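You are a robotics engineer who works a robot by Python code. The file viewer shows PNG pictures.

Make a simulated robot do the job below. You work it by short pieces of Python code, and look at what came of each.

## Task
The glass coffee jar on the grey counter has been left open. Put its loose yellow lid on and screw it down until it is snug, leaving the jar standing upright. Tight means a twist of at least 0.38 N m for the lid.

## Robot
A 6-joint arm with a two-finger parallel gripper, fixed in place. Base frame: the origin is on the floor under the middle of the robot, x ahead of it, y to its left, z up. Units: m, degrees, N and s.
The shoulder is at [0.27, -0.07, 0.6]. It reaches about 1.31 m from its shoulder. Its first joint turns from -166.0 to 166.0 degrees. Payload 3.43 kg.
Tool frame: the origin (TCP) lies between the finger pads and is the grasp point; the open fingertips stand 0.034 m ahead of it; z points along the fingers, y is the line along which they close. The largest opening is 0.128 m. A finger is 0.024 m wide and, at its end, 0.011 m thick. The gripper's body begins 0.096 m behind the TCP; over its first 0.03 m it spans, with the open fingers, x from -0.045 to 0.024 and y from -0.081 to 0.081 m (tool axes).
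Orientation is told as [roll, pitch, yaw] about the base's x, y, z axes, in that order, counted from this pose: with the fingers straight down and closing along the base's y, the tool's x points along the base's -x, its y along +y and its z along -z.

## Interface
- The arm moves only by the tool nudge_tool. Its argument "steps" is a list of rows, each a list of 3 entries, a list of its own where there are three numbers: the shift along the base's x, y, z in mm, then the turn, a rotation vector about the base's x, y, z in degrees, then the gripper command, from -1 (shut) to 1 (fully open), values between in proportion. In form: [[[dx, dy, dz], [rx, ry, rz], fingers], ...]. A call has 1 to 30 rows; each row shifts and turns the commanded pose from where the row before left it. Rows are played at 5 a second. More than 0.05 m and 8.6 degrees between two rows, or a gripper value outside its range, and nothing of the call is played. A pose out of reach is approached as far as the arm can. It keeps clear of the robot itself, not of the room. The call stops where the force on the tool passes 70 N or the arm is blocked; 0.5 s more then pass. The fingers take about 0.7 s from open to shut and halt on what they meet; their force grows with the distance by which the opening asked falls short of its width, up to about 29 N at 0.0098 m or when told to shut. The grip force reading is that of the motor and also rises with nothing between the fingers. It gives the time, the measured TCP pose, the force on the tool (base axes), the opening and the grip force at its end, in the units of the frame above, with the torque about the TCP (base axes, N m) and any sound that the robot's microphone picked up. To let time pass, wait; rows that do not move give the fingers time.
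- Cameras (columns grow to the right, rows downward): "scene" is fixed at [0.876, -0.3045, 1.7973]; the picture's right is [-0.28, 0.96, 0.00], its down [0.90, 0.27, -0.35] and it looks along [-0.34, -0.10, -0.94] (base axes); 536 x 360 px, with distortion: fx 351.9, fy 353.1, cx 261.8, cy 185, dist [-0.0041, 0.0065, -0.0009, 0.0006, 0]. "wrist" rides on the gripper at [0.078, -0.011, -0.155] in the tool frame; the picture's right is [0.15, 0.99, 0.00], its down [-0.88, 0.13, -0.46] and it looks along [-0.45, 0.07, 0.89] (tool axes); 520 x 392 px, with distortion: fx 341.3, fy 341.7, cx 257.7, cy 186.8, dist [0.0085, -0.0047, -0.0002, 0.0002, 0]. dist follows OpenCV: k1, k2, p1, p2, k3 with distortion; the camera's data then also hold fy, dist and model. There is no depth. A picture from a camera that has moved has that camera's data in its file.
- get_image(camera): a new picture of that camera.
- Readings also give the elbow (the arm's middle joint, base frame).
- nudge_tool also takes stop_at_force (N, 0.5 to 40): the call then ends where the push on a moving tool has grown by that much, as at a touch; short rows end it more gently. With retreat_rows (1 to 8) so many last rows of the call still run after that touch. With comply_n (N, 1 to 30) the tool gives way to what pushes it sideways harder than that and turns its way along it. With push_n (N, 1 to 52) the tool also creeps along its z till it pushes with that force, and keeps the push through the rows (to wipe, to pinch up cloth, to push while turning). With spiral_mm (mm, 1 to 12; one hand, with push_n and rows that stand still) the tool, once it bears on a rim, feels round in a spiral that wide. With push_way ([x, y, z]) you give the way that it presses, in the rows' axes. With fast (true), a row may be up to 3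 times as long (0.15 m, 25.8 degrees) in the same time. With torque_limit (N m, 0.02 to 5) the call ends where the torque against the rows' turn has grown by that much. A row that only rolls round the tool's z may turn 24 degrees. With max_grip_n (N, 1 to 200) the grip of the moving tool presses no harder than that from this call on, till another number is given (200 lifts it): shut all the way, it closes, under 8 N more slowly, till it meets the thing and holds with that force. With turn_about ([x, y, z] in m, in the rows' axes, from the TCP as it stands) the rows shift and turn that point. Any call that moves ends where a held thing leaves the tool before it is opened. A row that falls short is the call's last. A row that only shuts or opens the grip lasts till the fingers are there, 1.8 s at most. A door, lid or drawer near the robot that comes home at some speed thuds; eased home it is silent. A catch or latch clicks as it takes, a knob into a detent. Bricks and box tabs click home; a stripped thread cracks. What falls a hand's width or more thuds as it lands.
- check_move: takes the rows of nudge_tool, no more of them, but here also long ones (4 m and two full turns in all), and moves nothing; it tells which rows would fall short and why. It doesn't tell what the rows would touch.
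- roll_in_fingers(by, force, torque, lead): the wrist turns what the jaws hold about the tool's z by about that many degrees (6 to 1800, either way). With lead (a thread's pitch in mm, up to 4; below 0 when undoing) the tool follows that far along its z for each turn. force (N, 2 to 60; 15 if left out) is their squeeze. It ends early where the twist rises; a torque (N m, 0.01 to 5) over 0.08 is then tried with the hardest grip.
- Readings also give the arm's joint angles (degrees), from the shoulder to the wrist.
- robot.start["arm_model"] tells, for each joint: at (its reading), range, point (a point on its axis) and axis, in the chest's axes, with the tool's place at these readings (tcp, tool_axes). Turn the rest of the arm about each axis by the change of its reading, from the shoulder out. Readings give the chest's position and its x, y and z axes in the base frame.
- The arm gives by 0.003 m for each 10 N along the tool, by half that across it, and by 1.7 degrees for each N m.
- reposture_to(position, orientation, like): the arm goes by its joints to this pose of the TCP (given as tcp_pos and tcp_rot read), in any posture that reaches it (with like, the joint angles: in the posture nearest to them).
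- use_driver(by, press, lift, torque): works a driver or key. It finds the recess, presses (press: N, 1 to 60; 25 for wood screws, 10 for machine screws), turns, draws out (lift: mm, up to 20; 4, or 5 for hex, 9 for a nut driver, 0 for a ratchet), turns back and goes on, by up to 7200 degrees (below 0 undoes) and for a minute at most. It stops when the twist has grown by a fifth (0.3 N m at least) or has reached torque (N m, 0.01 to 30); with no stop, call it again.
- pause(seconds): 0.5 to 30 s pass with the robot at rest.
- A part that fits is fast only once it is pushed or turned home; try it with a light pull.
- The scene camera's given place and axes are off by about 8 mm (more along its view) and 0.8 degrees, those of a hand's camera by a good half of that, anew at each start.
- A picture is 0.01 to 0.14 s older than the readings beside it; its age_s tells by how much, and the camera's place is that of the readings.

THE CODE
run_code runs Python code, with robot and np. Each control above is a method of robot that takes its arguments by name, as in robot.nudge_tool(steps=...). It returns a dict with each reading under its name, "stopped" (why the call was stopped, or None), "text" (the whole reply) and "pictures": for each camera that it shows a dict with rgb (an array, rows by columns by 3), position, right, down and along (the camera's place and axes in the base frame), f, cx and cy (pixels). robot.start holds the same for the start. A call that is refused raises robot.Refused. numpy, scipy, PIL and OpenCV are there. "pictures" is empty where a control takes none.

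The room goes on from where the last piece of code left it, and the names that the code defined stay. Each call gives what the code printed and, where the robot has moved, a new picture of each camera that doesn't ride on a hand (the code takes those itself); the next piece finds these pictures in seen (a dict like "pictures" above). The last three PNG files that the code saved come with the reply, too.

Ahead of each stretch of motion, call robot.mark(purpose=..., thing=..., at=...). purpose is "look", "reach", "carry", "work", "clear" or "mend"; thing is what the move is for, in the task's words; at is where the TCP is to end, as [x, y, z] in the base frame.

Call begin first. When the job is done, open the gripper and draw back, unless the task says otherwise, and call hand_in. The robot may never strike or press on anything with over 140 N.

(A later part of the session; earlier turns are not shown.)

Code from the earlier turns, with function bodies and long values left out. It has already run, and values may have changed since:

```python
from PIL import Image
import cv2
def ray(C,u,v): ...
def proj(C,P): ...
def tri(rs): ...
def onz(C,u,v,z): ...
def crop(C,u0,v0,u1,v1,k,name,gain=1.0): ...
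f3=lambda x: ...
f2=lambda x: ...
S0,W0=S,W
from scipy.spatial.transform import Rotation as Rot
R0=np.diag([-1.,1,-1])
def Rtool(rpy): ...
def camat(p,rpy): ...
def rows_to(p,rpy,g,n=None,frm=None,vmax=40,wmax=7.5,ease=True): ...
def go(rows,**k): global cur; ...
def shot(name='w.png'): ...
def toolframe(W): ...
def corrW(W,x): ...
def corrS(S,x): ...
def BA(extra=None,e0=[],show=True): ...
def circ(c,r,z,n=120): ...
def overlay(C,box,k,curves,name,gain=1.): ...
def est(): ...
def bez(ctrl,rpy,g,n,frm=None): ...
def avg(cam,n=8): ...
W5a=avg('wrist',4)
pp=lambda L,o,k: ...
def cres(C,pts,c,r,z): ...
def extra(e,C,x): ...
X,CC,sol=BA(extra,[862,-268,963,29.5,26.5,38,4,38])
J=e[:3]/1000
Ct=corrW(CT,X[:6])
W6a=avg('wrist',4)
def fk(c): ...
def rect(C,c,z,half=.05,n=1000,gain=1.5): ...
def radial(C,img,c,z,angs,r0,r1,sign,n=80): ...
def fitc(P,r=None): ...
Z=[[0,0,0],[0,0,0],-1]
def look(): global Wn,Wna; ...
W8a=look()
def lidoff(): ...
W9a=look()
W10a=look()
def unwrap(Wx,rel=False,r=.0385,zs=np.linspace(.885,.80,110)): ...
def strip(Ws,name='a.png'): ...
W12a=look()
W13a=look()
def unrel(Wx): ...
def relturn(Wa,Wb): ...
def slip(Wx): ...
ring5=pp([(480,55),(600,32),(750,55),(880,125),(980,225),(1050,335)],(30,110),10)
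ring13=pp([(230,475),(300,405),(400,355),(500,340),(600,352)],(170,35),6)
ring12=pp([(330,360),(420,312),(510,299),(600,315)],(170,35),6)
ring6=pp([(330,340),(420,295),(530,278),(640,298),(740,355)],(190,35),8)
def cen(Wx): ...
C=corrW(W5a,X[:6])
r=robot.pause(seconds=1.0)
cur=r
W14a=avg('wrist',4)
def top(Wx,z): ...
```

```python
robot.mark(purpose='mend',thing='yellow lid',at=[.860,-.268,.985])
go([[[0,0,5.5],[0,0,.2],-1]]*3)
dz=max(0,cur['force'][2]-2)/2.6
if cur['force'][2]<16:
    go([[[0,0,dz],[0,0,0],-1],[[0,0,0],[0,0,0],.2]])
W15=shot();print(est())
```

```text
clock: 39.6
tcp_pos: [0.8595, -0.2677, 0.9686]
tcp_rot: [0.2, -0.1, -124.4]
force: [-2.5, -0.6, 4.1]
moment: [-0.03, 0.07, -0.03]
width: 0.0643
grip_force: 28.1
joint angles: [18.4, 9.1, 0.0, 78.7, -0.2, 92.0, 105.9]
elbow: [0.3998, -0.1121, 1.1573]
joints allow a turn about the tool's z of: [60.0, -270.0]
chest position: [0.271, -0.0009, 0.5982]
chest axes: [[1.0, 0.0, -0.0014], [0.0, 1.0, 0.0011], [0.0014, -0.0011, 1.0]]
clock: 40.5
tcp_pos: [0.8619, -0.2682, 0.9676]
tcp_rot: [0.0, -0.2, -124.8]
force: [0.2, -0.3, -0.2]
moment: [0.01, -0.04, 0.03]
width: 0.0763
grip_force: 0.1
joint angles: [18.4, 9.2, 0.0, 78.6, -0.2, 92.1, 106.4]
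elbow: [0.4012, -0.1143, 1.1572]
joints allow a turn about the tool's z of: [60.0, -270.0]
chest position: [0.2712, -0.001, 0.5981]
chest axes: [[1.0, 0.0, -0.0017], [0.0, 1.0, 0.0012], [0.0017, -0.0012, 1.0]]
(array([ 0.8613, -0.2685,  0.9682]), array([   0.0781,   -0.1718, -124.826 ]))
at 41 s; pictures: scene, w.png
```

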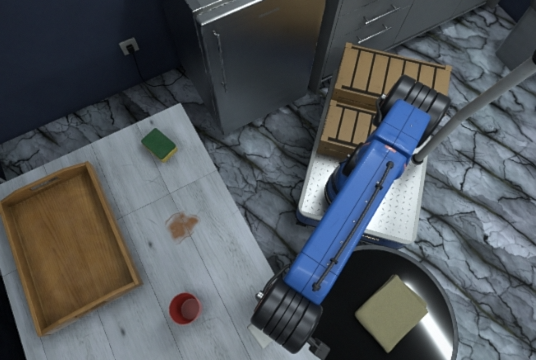

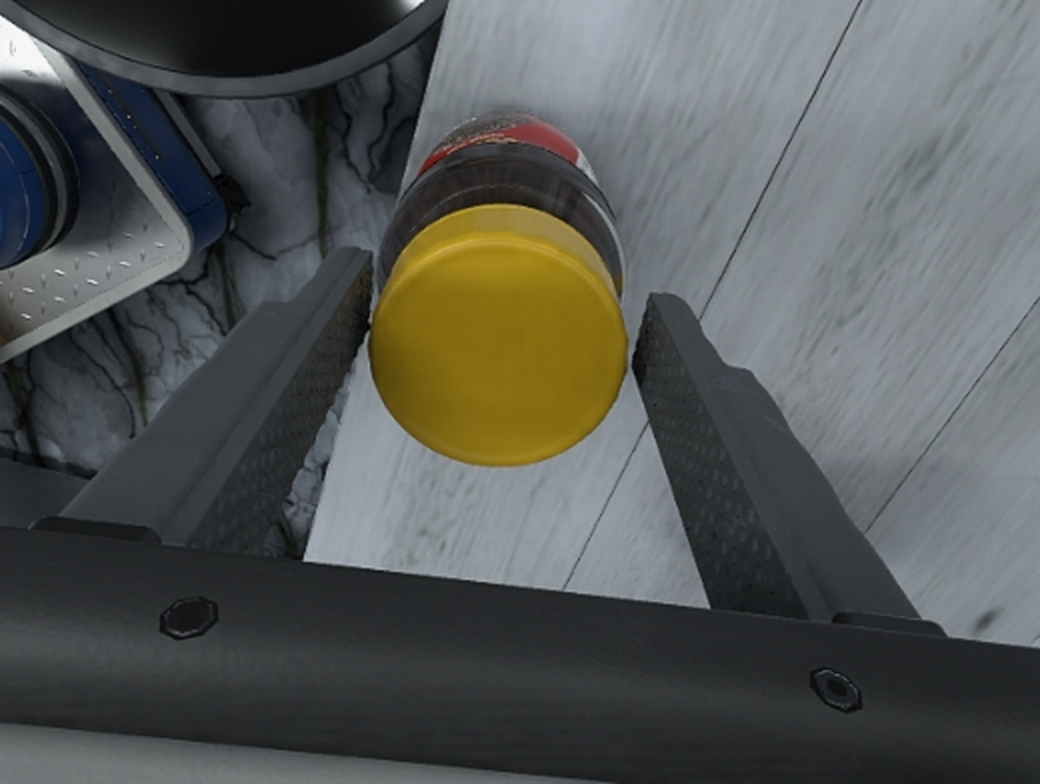

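```python
def lidc(Wx,z):
    im=Wx['rgb'].astype(float);g=im[...,2]-im[...,0]
    P2=radial(Ct,g,(0,0),z,np.radians(np.arange(105,256,2)),.027,.037,1,160);c,sd=fitc(P2,31.5);print('lid',c,sd);return c[:2]+[.5,.08]
c=lidc(W15,.0028)
d=Rtool(cur['tcp_rot'])@np.r_[c,0];d[2]=17;print(d)
robot.mark(purpose='mend',thing='yellow lid',at=[.860,-.268,.985])
go([[(d*w).tolist(),[0,0,0],.2] for w in(.35,.45,.2)])
W16=shot();c=lidc(W16,.0198);print(c)
if np.abs(c).max()<1.5:
    go([Z])
    W17a=look()
```

```text
lid [-1.34 -1.74 30.  ] 0.06
[-1.8425  0.2576 17.    ]
clock: 41.6
tcp_pos: [0.8572, -0.2676, 0.9859]
tcp_rot: [0.1, -0.1, -124.9]
force: [0.5, -1.1, 0.1]
moment: [0.0, -0.01, -0.01]
width: 0.0763
grip_force: 0.1
joint angles: [18.4, 9.2, 0.0, 76.6, -0.2, 94.1, 106.4]
elbow: [0.4012, -0.1143, 1.1572]
joints allow a turn about the tool's z of: [60.0, -270.0]
chest position: [0.2712, -0.001, 0.5981]
chest axes: [[1.0, 0.0, -0.0017], [0.0, 1.0, 0.0012], [0.0017, -0.0012, 1.0]]
lid [-0.58  0.42 30.  ] 0.06
[-0.08  0.5 ]
clock: 42.7
tcp_pos: [0.8591, -0.2677, 0.9845]
tcp_rot: [-0.2, 0.0, -124.6]
force: [0.8, 0.5, -0.6]
mean force: [0.11, -0.13, 0.51]
moment: [-0.02, 0.01, -0.02]
width: 0.0642
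grip_force: 28.9
joint angles: [18.6, 9.3, 0.0, 76.5, 0.0, 94.3, 106.0]
elbow: [0.3975, -0.1151, 1.159]
joints allow a turn about the tool's z of: [60.0, -270.0]
chest position: [0.2712, -0.001, 0.5981]
chest axes: [[1.0, 0.0, -0.0017], [0.0, 1.0, 0.0012], [0.0017, -0.0012, 1.0]]
(array([ 0.8583, -0.2674,  0.9854]), array([  -0.1356,    0.0006, -124.6059]))
[0. 0. 0.] [ 0.8928 -0.1971  1.1415]
at 43 s; pictures: scene, w.png, a.png
```

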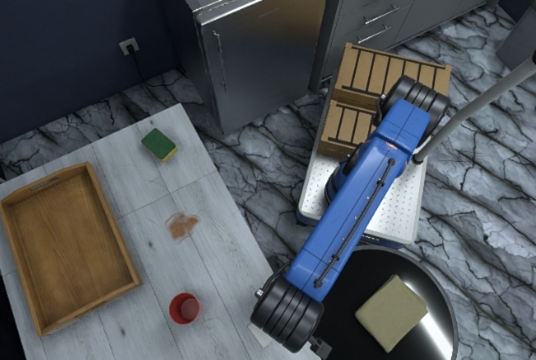

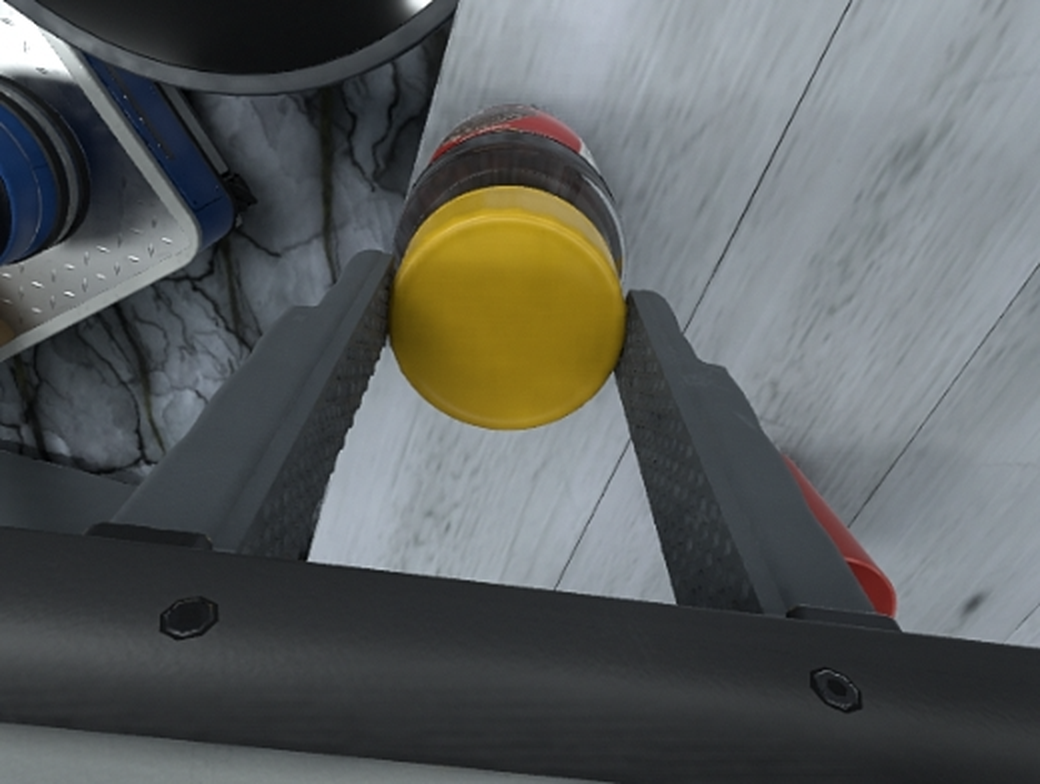

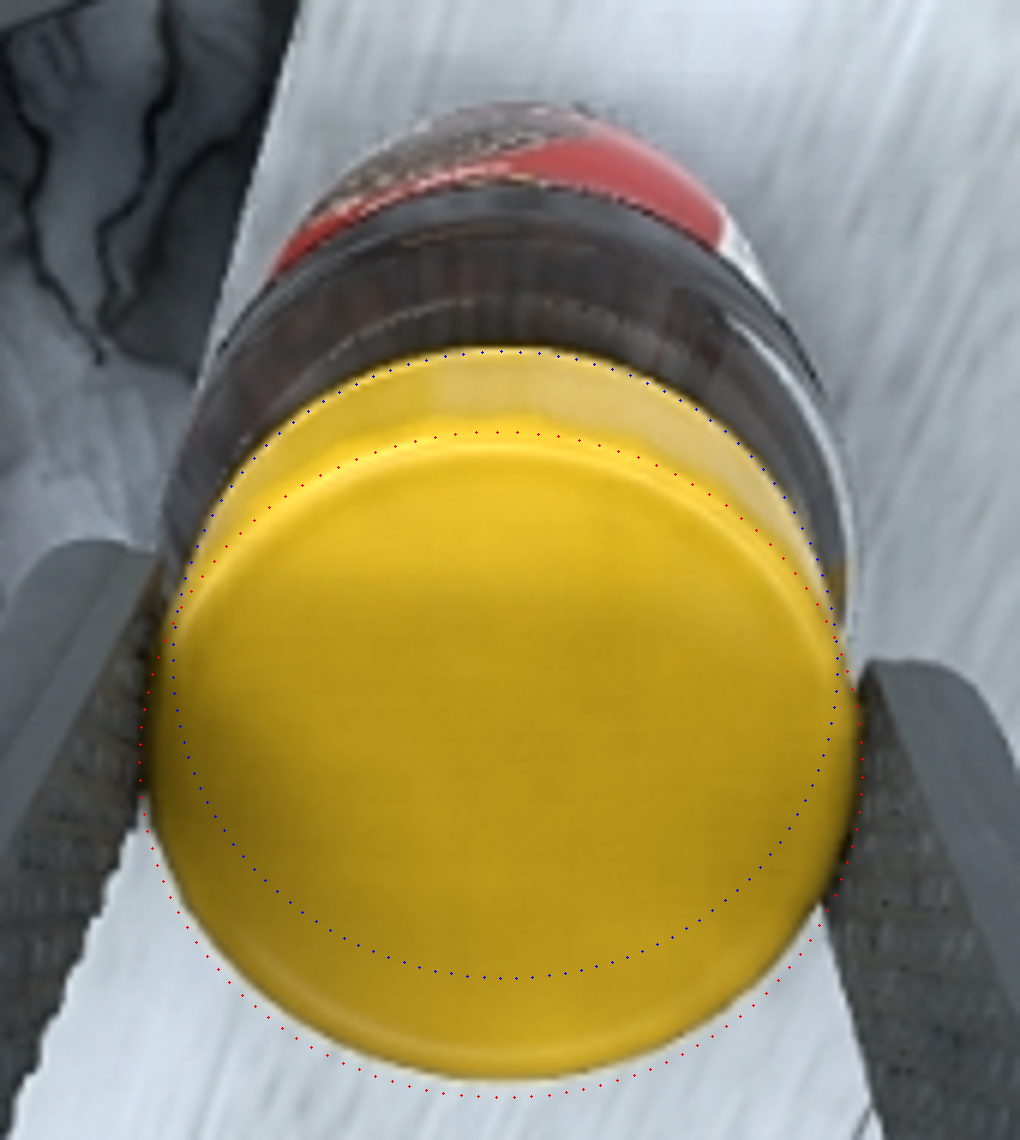

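```python
robot.mark(purpose='work',thing='yellow lid',at=[.859,-.2676,.982])
go([Z]*2+[[[0,0,0],[0,0,-2.5],-1]]*6,push_n=45,torque_limit=.53)
W18a=look()
strip([W9a,W13a,W17a,W18a],'b.png')
def jarturn(Wa,Wb,x0=470,x1=680):
    a,b=[unwrap(w).astype(np.float32) for w in(Wa,Wb)]
    f=lambda x:(lambda g:g-cv2.GaussianBlur(g,(0,0),sigmaX=25,sigmaY=12))(x[...,1])
    m=cv2.matchTemplate(f(b),f(a)[10:70,x0:x1],cv2.TM_CCOEFF_NORMED);_,v,_,l=cv2.minMaxLoc(m)
    return (l[0]-x0)*.25,l[1]-10,v
print(jarturn(W17a,W18a),jarturn(W12a,W17a,400,600))
for w in(W12a,W17a,W18a):print(Rot.from_matrix(toolframe(w)[0]@R0).as_euler('xyz',degrees=True))
```

```text
clock: 45.5
tcp_pos: [0.8581, -0.2675, 0.9823]
tcp_rot: [0.3, 0.1, -139.1]
force: [-2.5, 1.7, 43.3]
moment: [-0.06, 0.11, 0.36]
width: 0.0642
grip_force: 29.1
joint angles: [18.5, 9.1, 0.0, 77.2, 0.0, 93.4, 120.6]
elbow: [0.3956, -0.1128, 1.1574]
joints allow a turn about the tool's z of: [50.0, -290.0]
chest position: [0.2704, -0.0005, 0.5987]
chest axes: [[1.0, 0.0, -0.0002], [0.0, 1.0, 0.0005], [0.0002, -0.0005, 1.0]]
(array([ 0.857 , -0.2674,  0.983 ]), array([   0.3276,    0.1126, -139.1467]))
[0. 0. 0.] [ 0.9068 -0.2078  1.1391]
(12.5, -2, 0.8950654864311218) (20.25, -1, 0.7442179322242737)
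[  0.2183   0.0397 -95.057 ]
[  -0.0711    0.0012 -124.6119]
[   0.3553    0.1252 -139.1934]
at 46 s; pictures: scene, w.png, a.png, b.png
```

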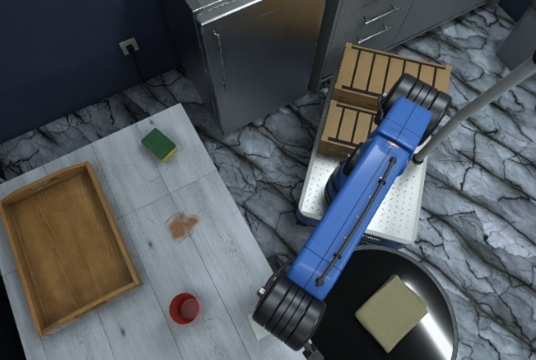

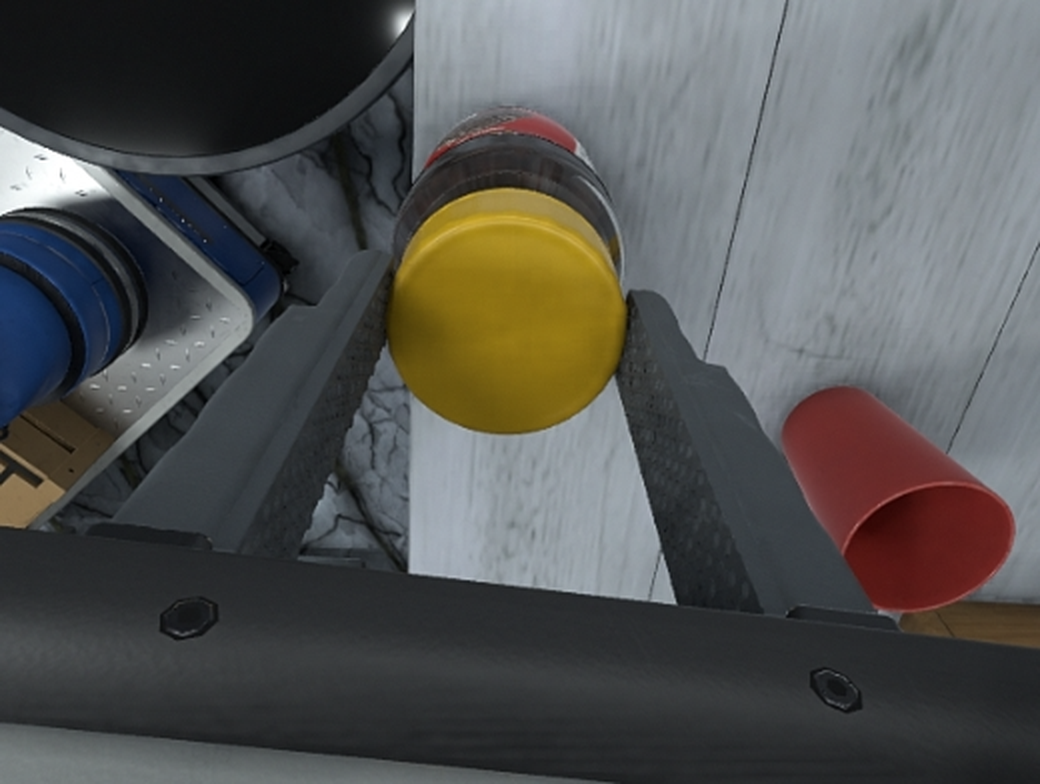

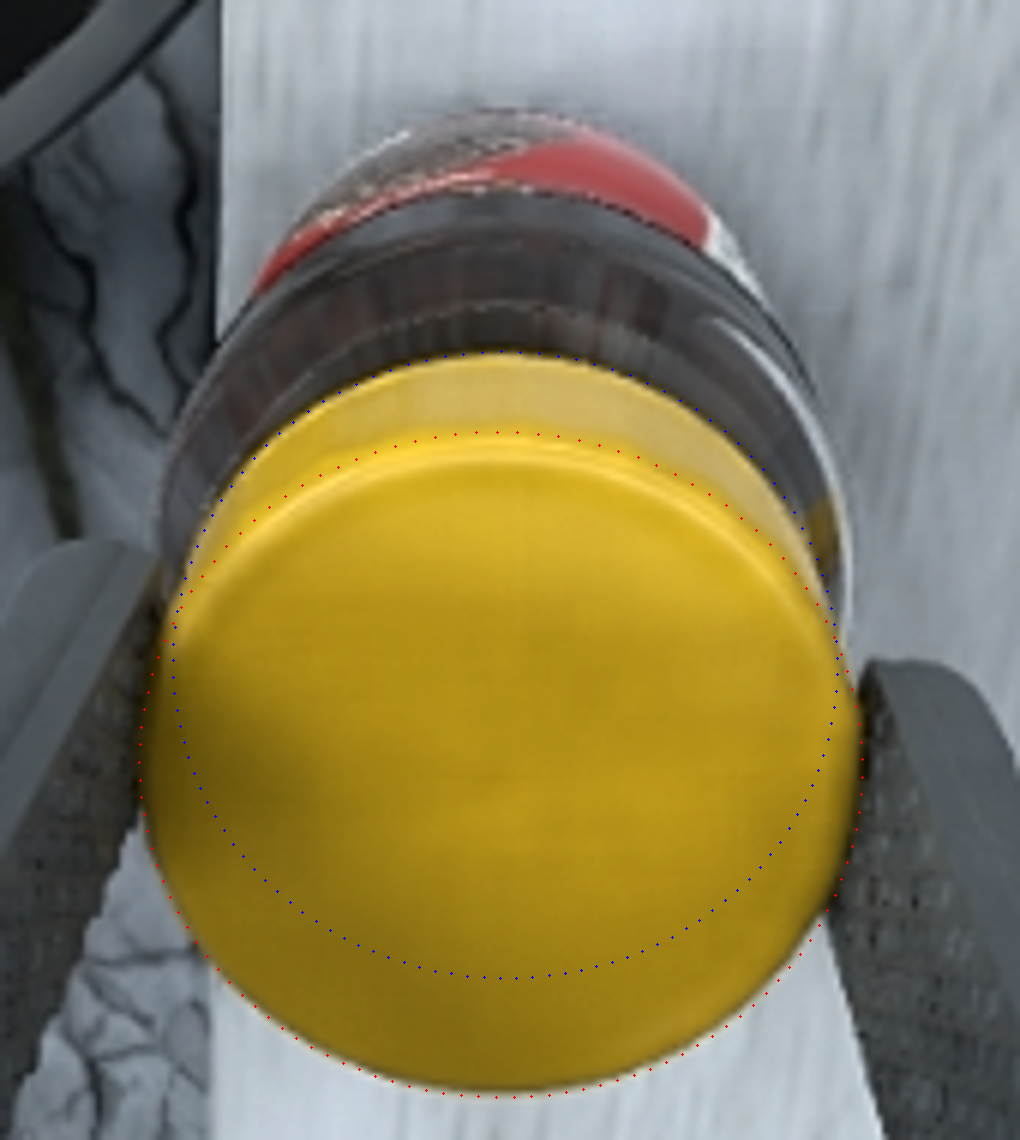

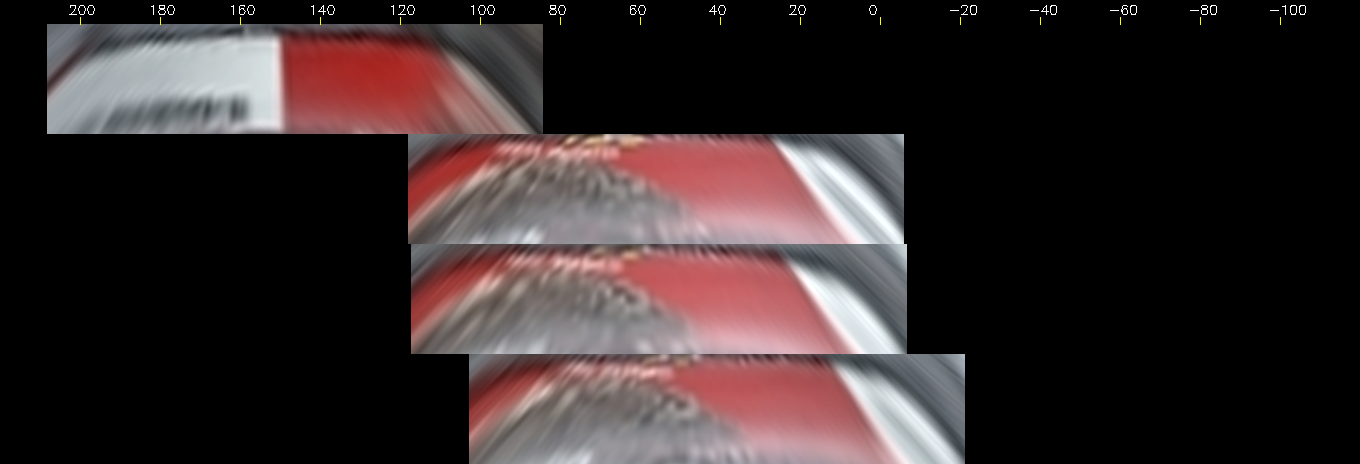

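```python
robot.mark(purpose='work',thing='yellow lid',at=[.858,-.2676,.978])
go([[[0,0,-2],[0,0,-3],-1]]+[[[0,0,-1.5],[0,0,-5],-1]]*3,torque_limit=.25)
W19a=look()
strip([W9a,W17a,W18a,W19a],'b.png')
print(jarturn(W18a,W19a,520,730))
for w in(W18a,W19a):print(Rot.from_matrix(toolframe(w)[0]@R0).as_euler('xyz',degrees=True))
```

```text
clock: 47.1
tcp_pos: [0.8573, -0.2681, 0.9778]
tcp_rot: [0.1, 0.3, -156.5]
force: [-0.2, -0.1, 45.1]
moment: [0.1, 0.04, 0.48]
width: 0.0641
grip_force: 28.4
joint angles: [18.6, 9.0, 0.0, 77.9, 0.1, 92.9, 138.0]
elbow: [0.3956, -0.1128, 1.1574]
joints allow a turn about the tool's z of: [30.0, -310.0]
chest position: [0.2704, -0.0006, 0.5987]
chest axes: [[1.0, 0.0, -0.0001], [0.0, 1.0, 0.0004], [0.0001, -0.0004, 1.0]]
(array([ 0.8568, -0.2673,  0.9781]), array([   0.1019,    0.2411, -156.5753]))
[0. 0. 0.] [ 0.9227 -0.2258  1.1339]
(13.75, -3, 0.808698832988739)
[   0.3553    0.1252 -139.1934]
[   0.104     0.1823 -156.6505]
at 47 s; pictures: scene, w.png, a.png, b.png
```

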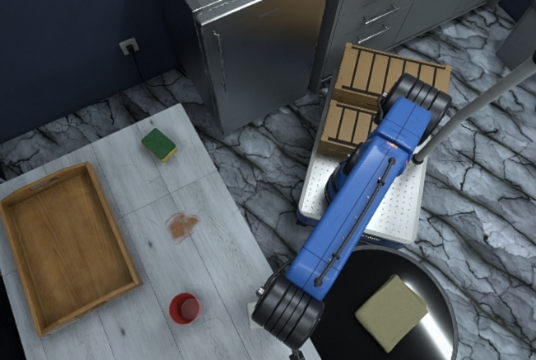

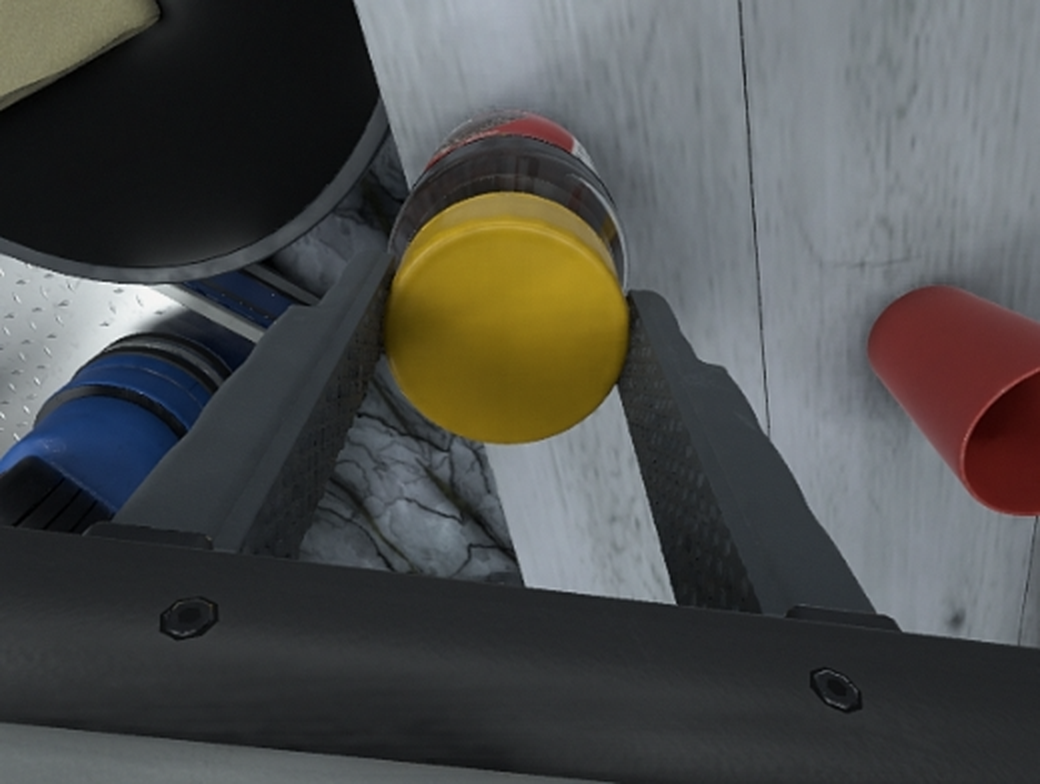

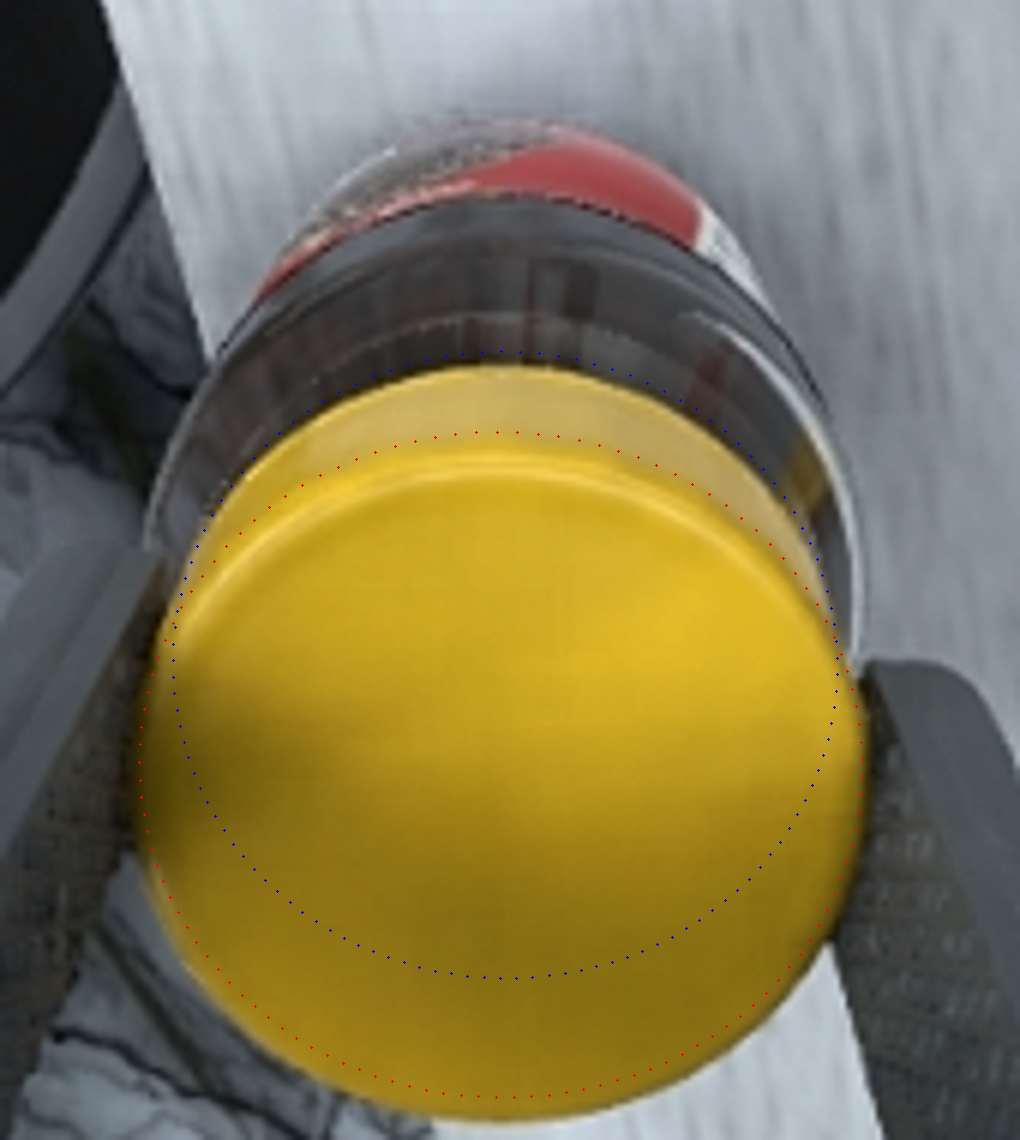

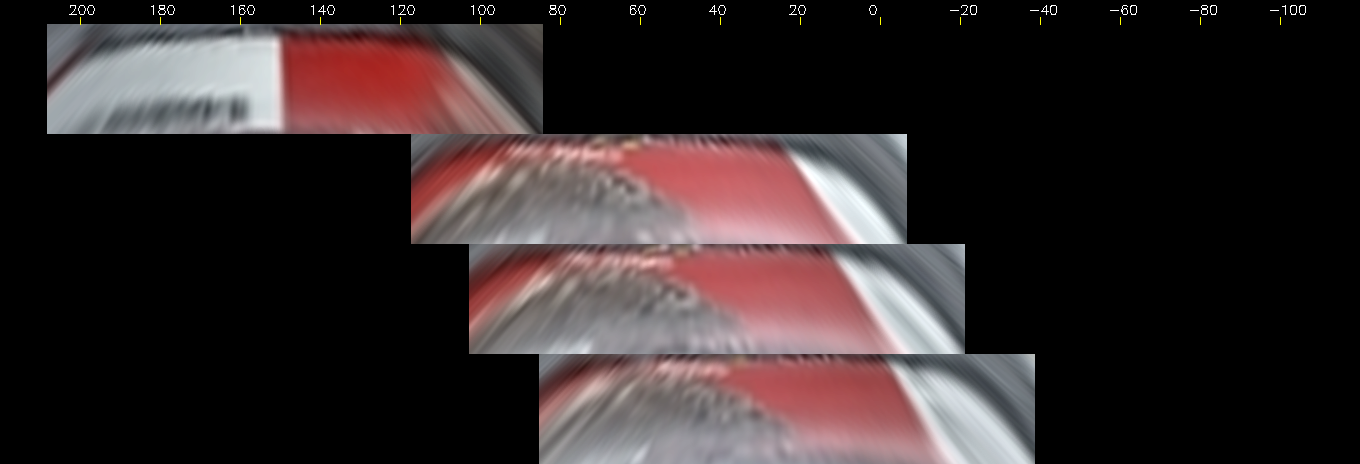

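```python
robot.mark(purpose='work',thing='glass coffee jar',at=[.858,-.2676,.978])
go([[[0,0,5.9],[0,0,.25],-1]]*3)
if cur['force'][2]<8:
    go([[[0,0,0],[0,0,a],-1] for a in (4,7,8,7,4)])
W20a=look()
print(relturn(W19a,W20a))
strip([W9a,W19a,W20a],'b.png')
```

```text
clock: 47.8
tcp_pos: [0.8583, -0.2688, 0.9767]
tcp_rot: [-0.2, 0.1, -157.1]
force: [-1.9, 2.0, 4.0]
moment: [0.14, 0.15, 0.0]
width: 0.0641
grip_force: 27.9
joint angles: [18.6, 9.1, 0.0, 77.5, 0.2, 93.4, 138.5]
elbow: [0.4001, -0.1138, 1.1576]
joints allow a turn about the tool's z of: [30.0, -310.0]
chest position: [0.271, -0.0009, 0.5982]
chest axes: [[1.0, 0.0, -0.0014], [0.0, 1.0, 0.001], [0.0014, -0.001, 1.0]]
clock: 49.2
tcp_pos: [0.8594, -0.2695, 0.9778]
tcp_rot: [0.2, 0.2, -126.9]
force: [0.1, -1.5, 5.5]
moment: [-0.04, -0.01, -0.08]
width: 0.0641
grip_force: 27.3
joint angles: [18.6, 9.0, 0.0, 77.6, 0.1, 93.0, 108.3]
elbow: [0.398, -0.1124, 1.1577]
joints allow a turn about the tool's z of: [60.0, -280.0]
chest position: [0.2711, -0.001, 0.5982]
chest axes: [[1.0, 0.0, -0.0015], [0.0, 1.0, 0.0012], [0.0015, -0.0012, 1.0]]
(array([ 0.8584, -0.2683,  0.9782]), array([   0.1818,    0.2277, -126.9236]))
[0. 0. 0.] [ 0.8948 -0.1988  1.1343]
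(0.1, 0, 0.9356129765510559)
at 49 s; pictures: scene, w.png, a.png, b.png
```

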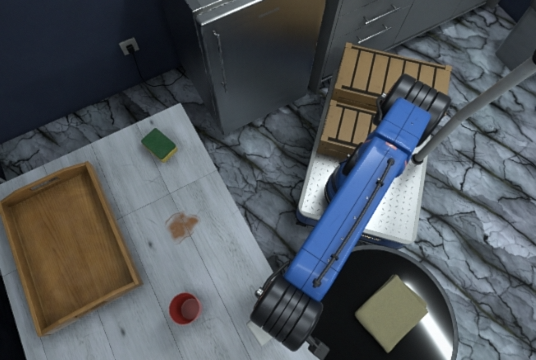

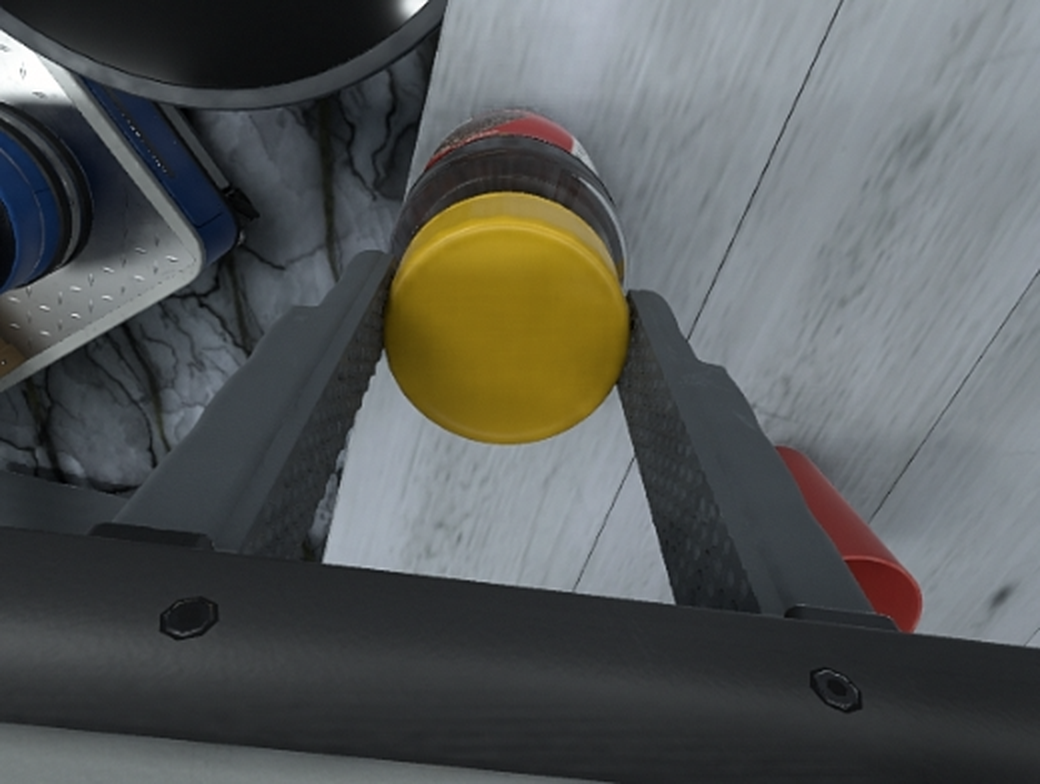

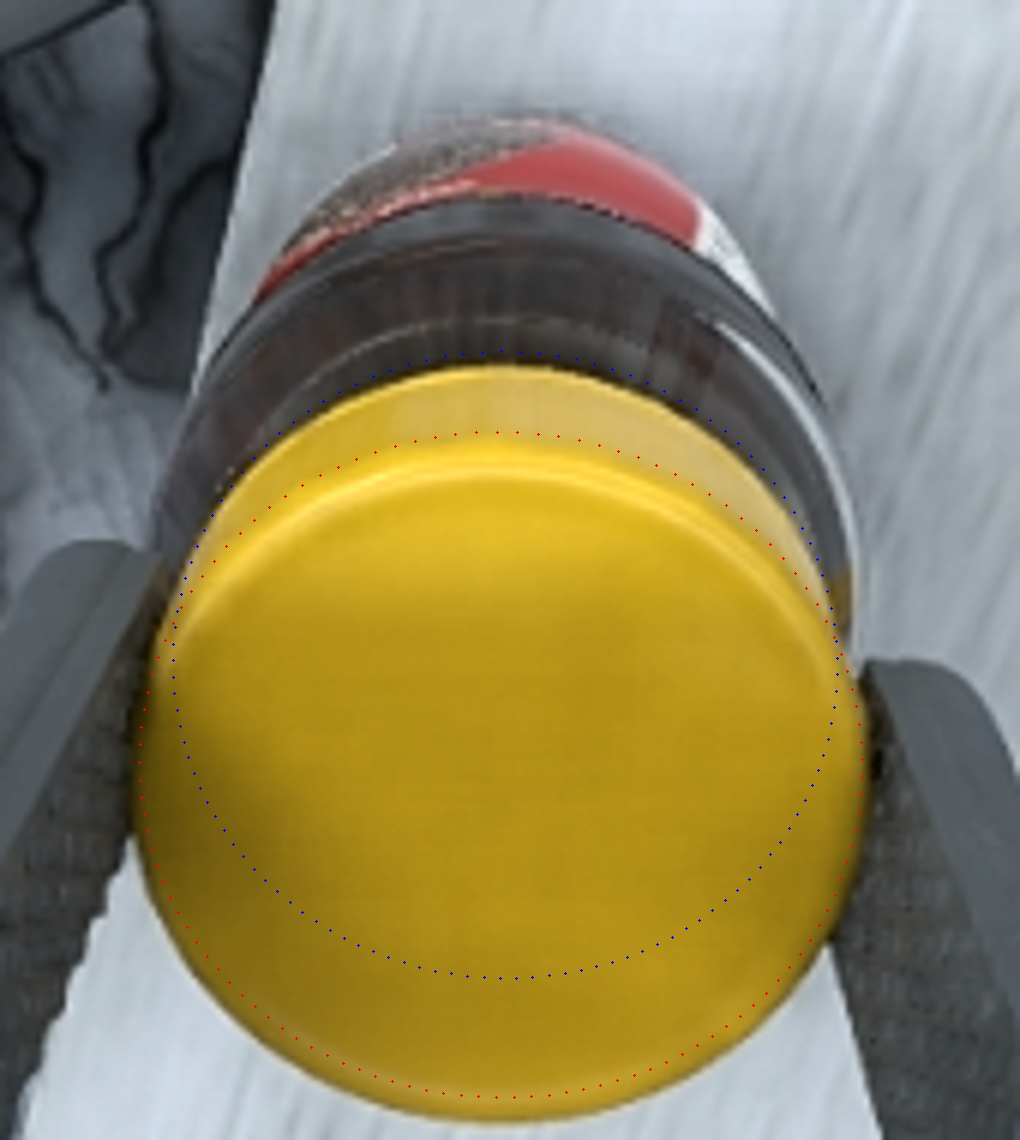

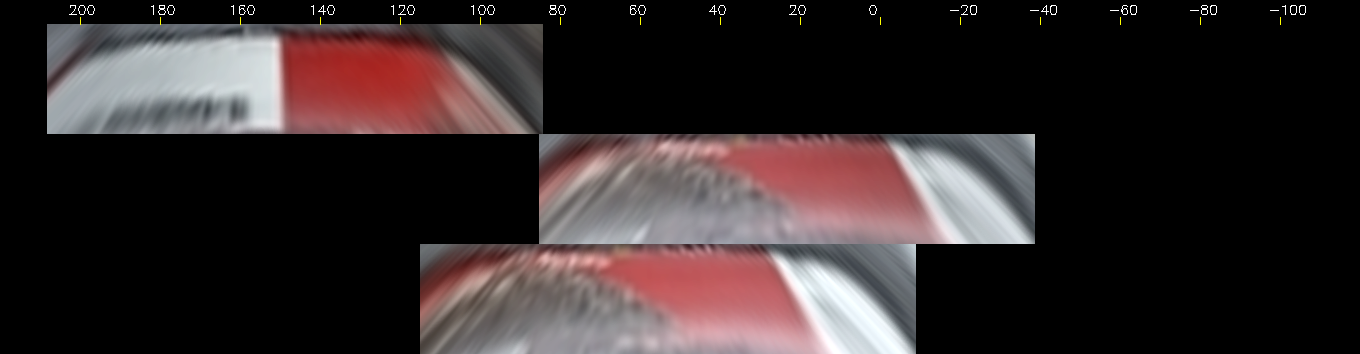

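```python
robot.mark(purpose='clear',thing='glass coffee jar',at=[.78,-.37,1.10])
p,r=est()
rows=[[[0,0,0],[0,0,0],1]]+bez([(p[0],p[1],1.07),(p[0]-.005,p[1]-.005,1.10),(.78,-.37,1.10)],[0,0,r[2]],1,9)
go(rows)
Wf=shot();Sf=avg('scene',3)
a=np.hstack([S0['rgb'][100:355,120:320],Sf['rgb'][100:355,120:320]])
Image.fromarray(a).resize((1600,1020),Image.BICUBIC).save('a.png')
```

```text
clock: 52.8
tcp_pos: [0.7813, -0.3692, 1.0975]
tcp_rot: [-0.2, 0.0, -126.8]
force: [0.1, 0.0, 0.2]
moment: [-0.02, 0.0, 0.02]
width: 0.1279
grip_force: 0.0
joint angles: [30.3, 9.7, 0.0, 62.2, 0.0, 108.2, 96.4]
elbow: [0.3914, -0.1398, 1.159]
joints allow a turn about the tool's z of: [70.0, -260.0]
chest position: [0.2712, -0.0011, 0.5982]
chest axes: [[1.0, 0.0002, -0.0016], [-0.0002, 1.0, 0.0015], [0.0016, -0.0015, 1.0]]
[0. 0. 0.] [ 0.876  -0.3045  1.7973]
at 53 s; pictures: scene, w.png, a.png
```

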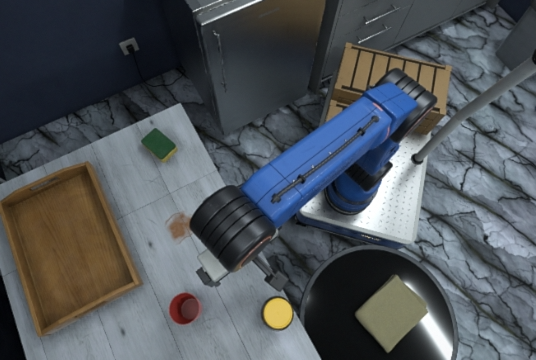

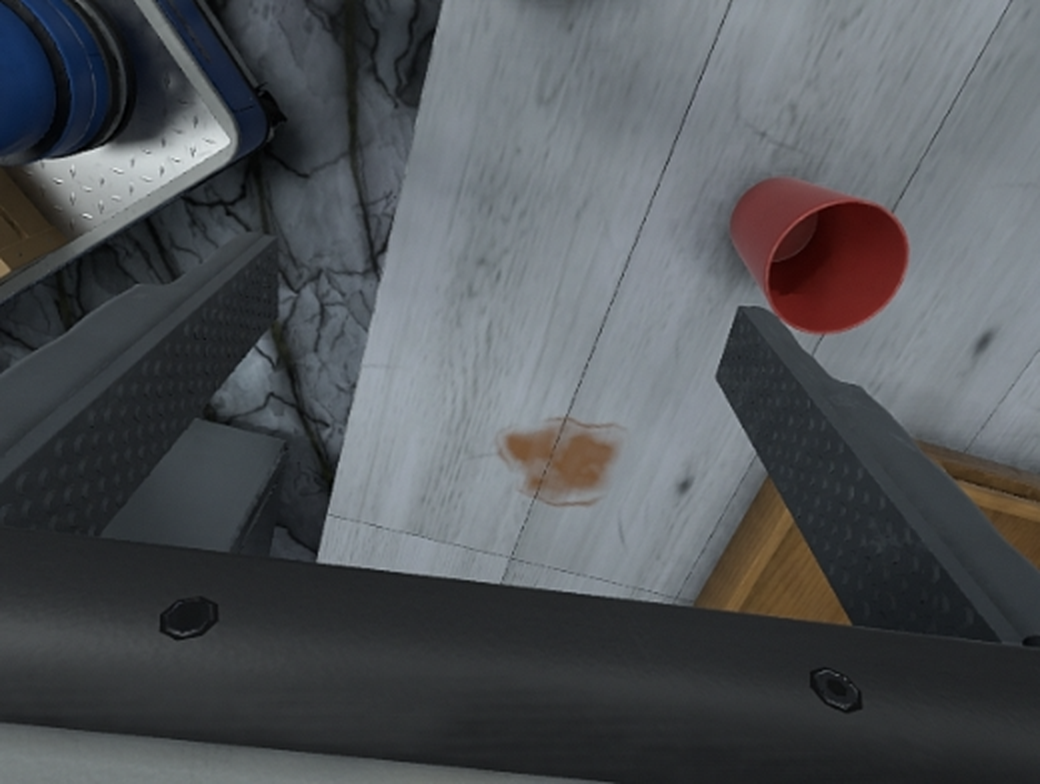

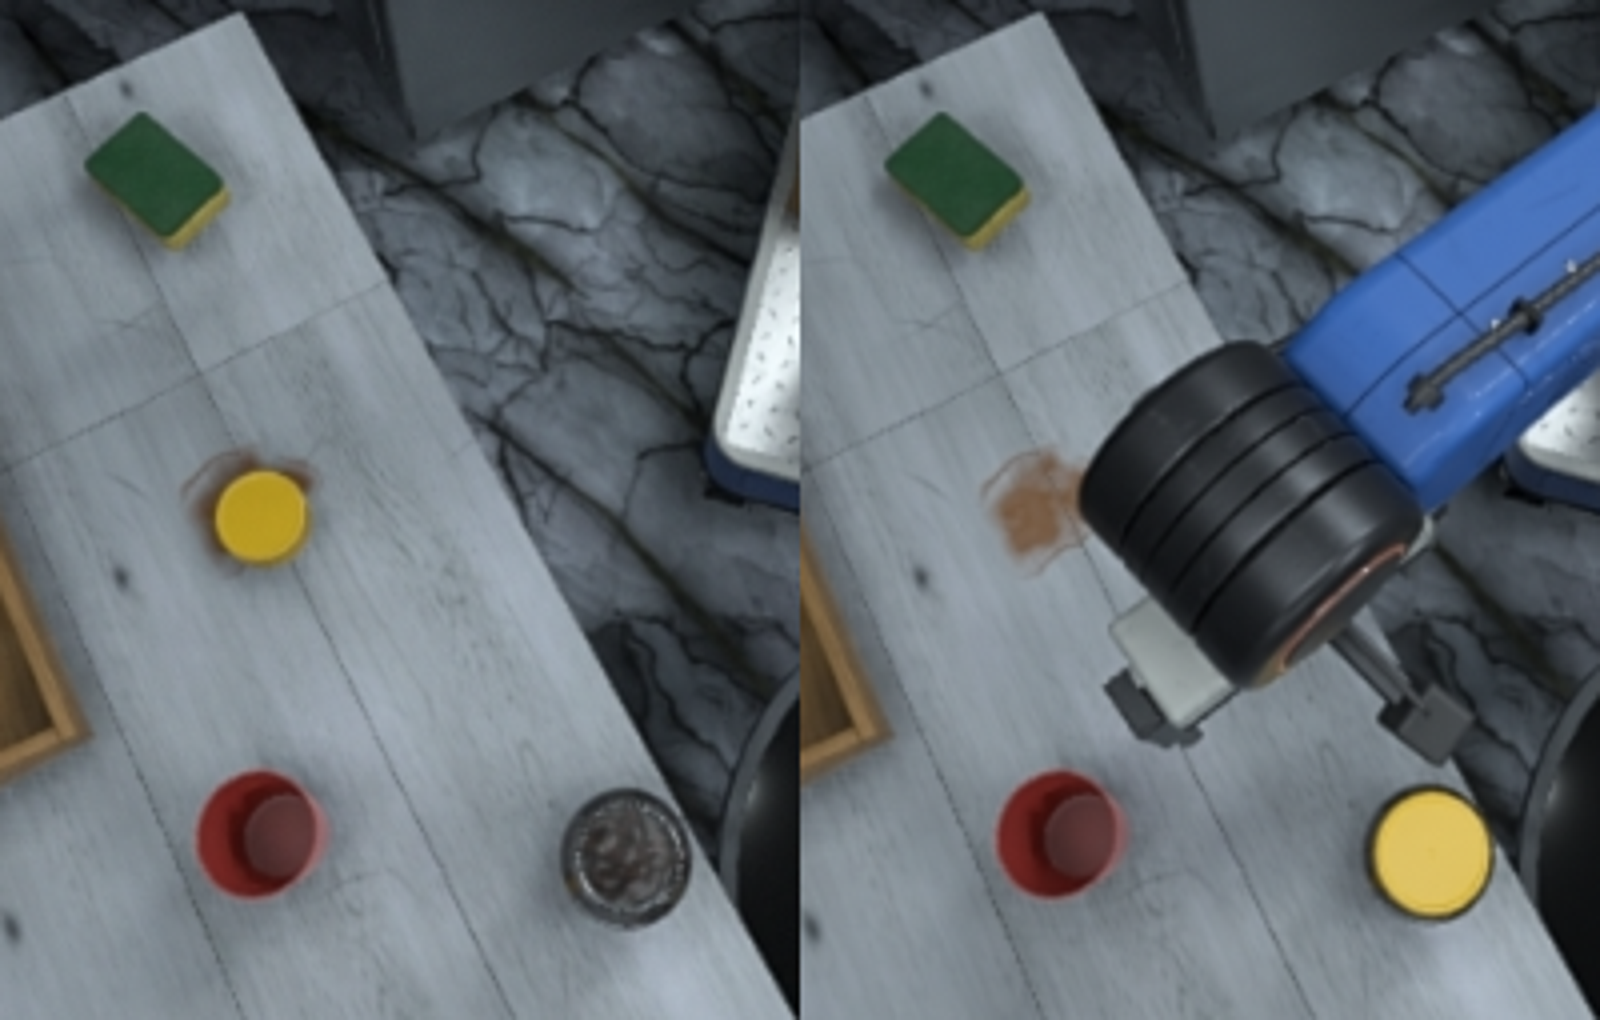

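Request:
hand_in()

```text
Handed in.
```

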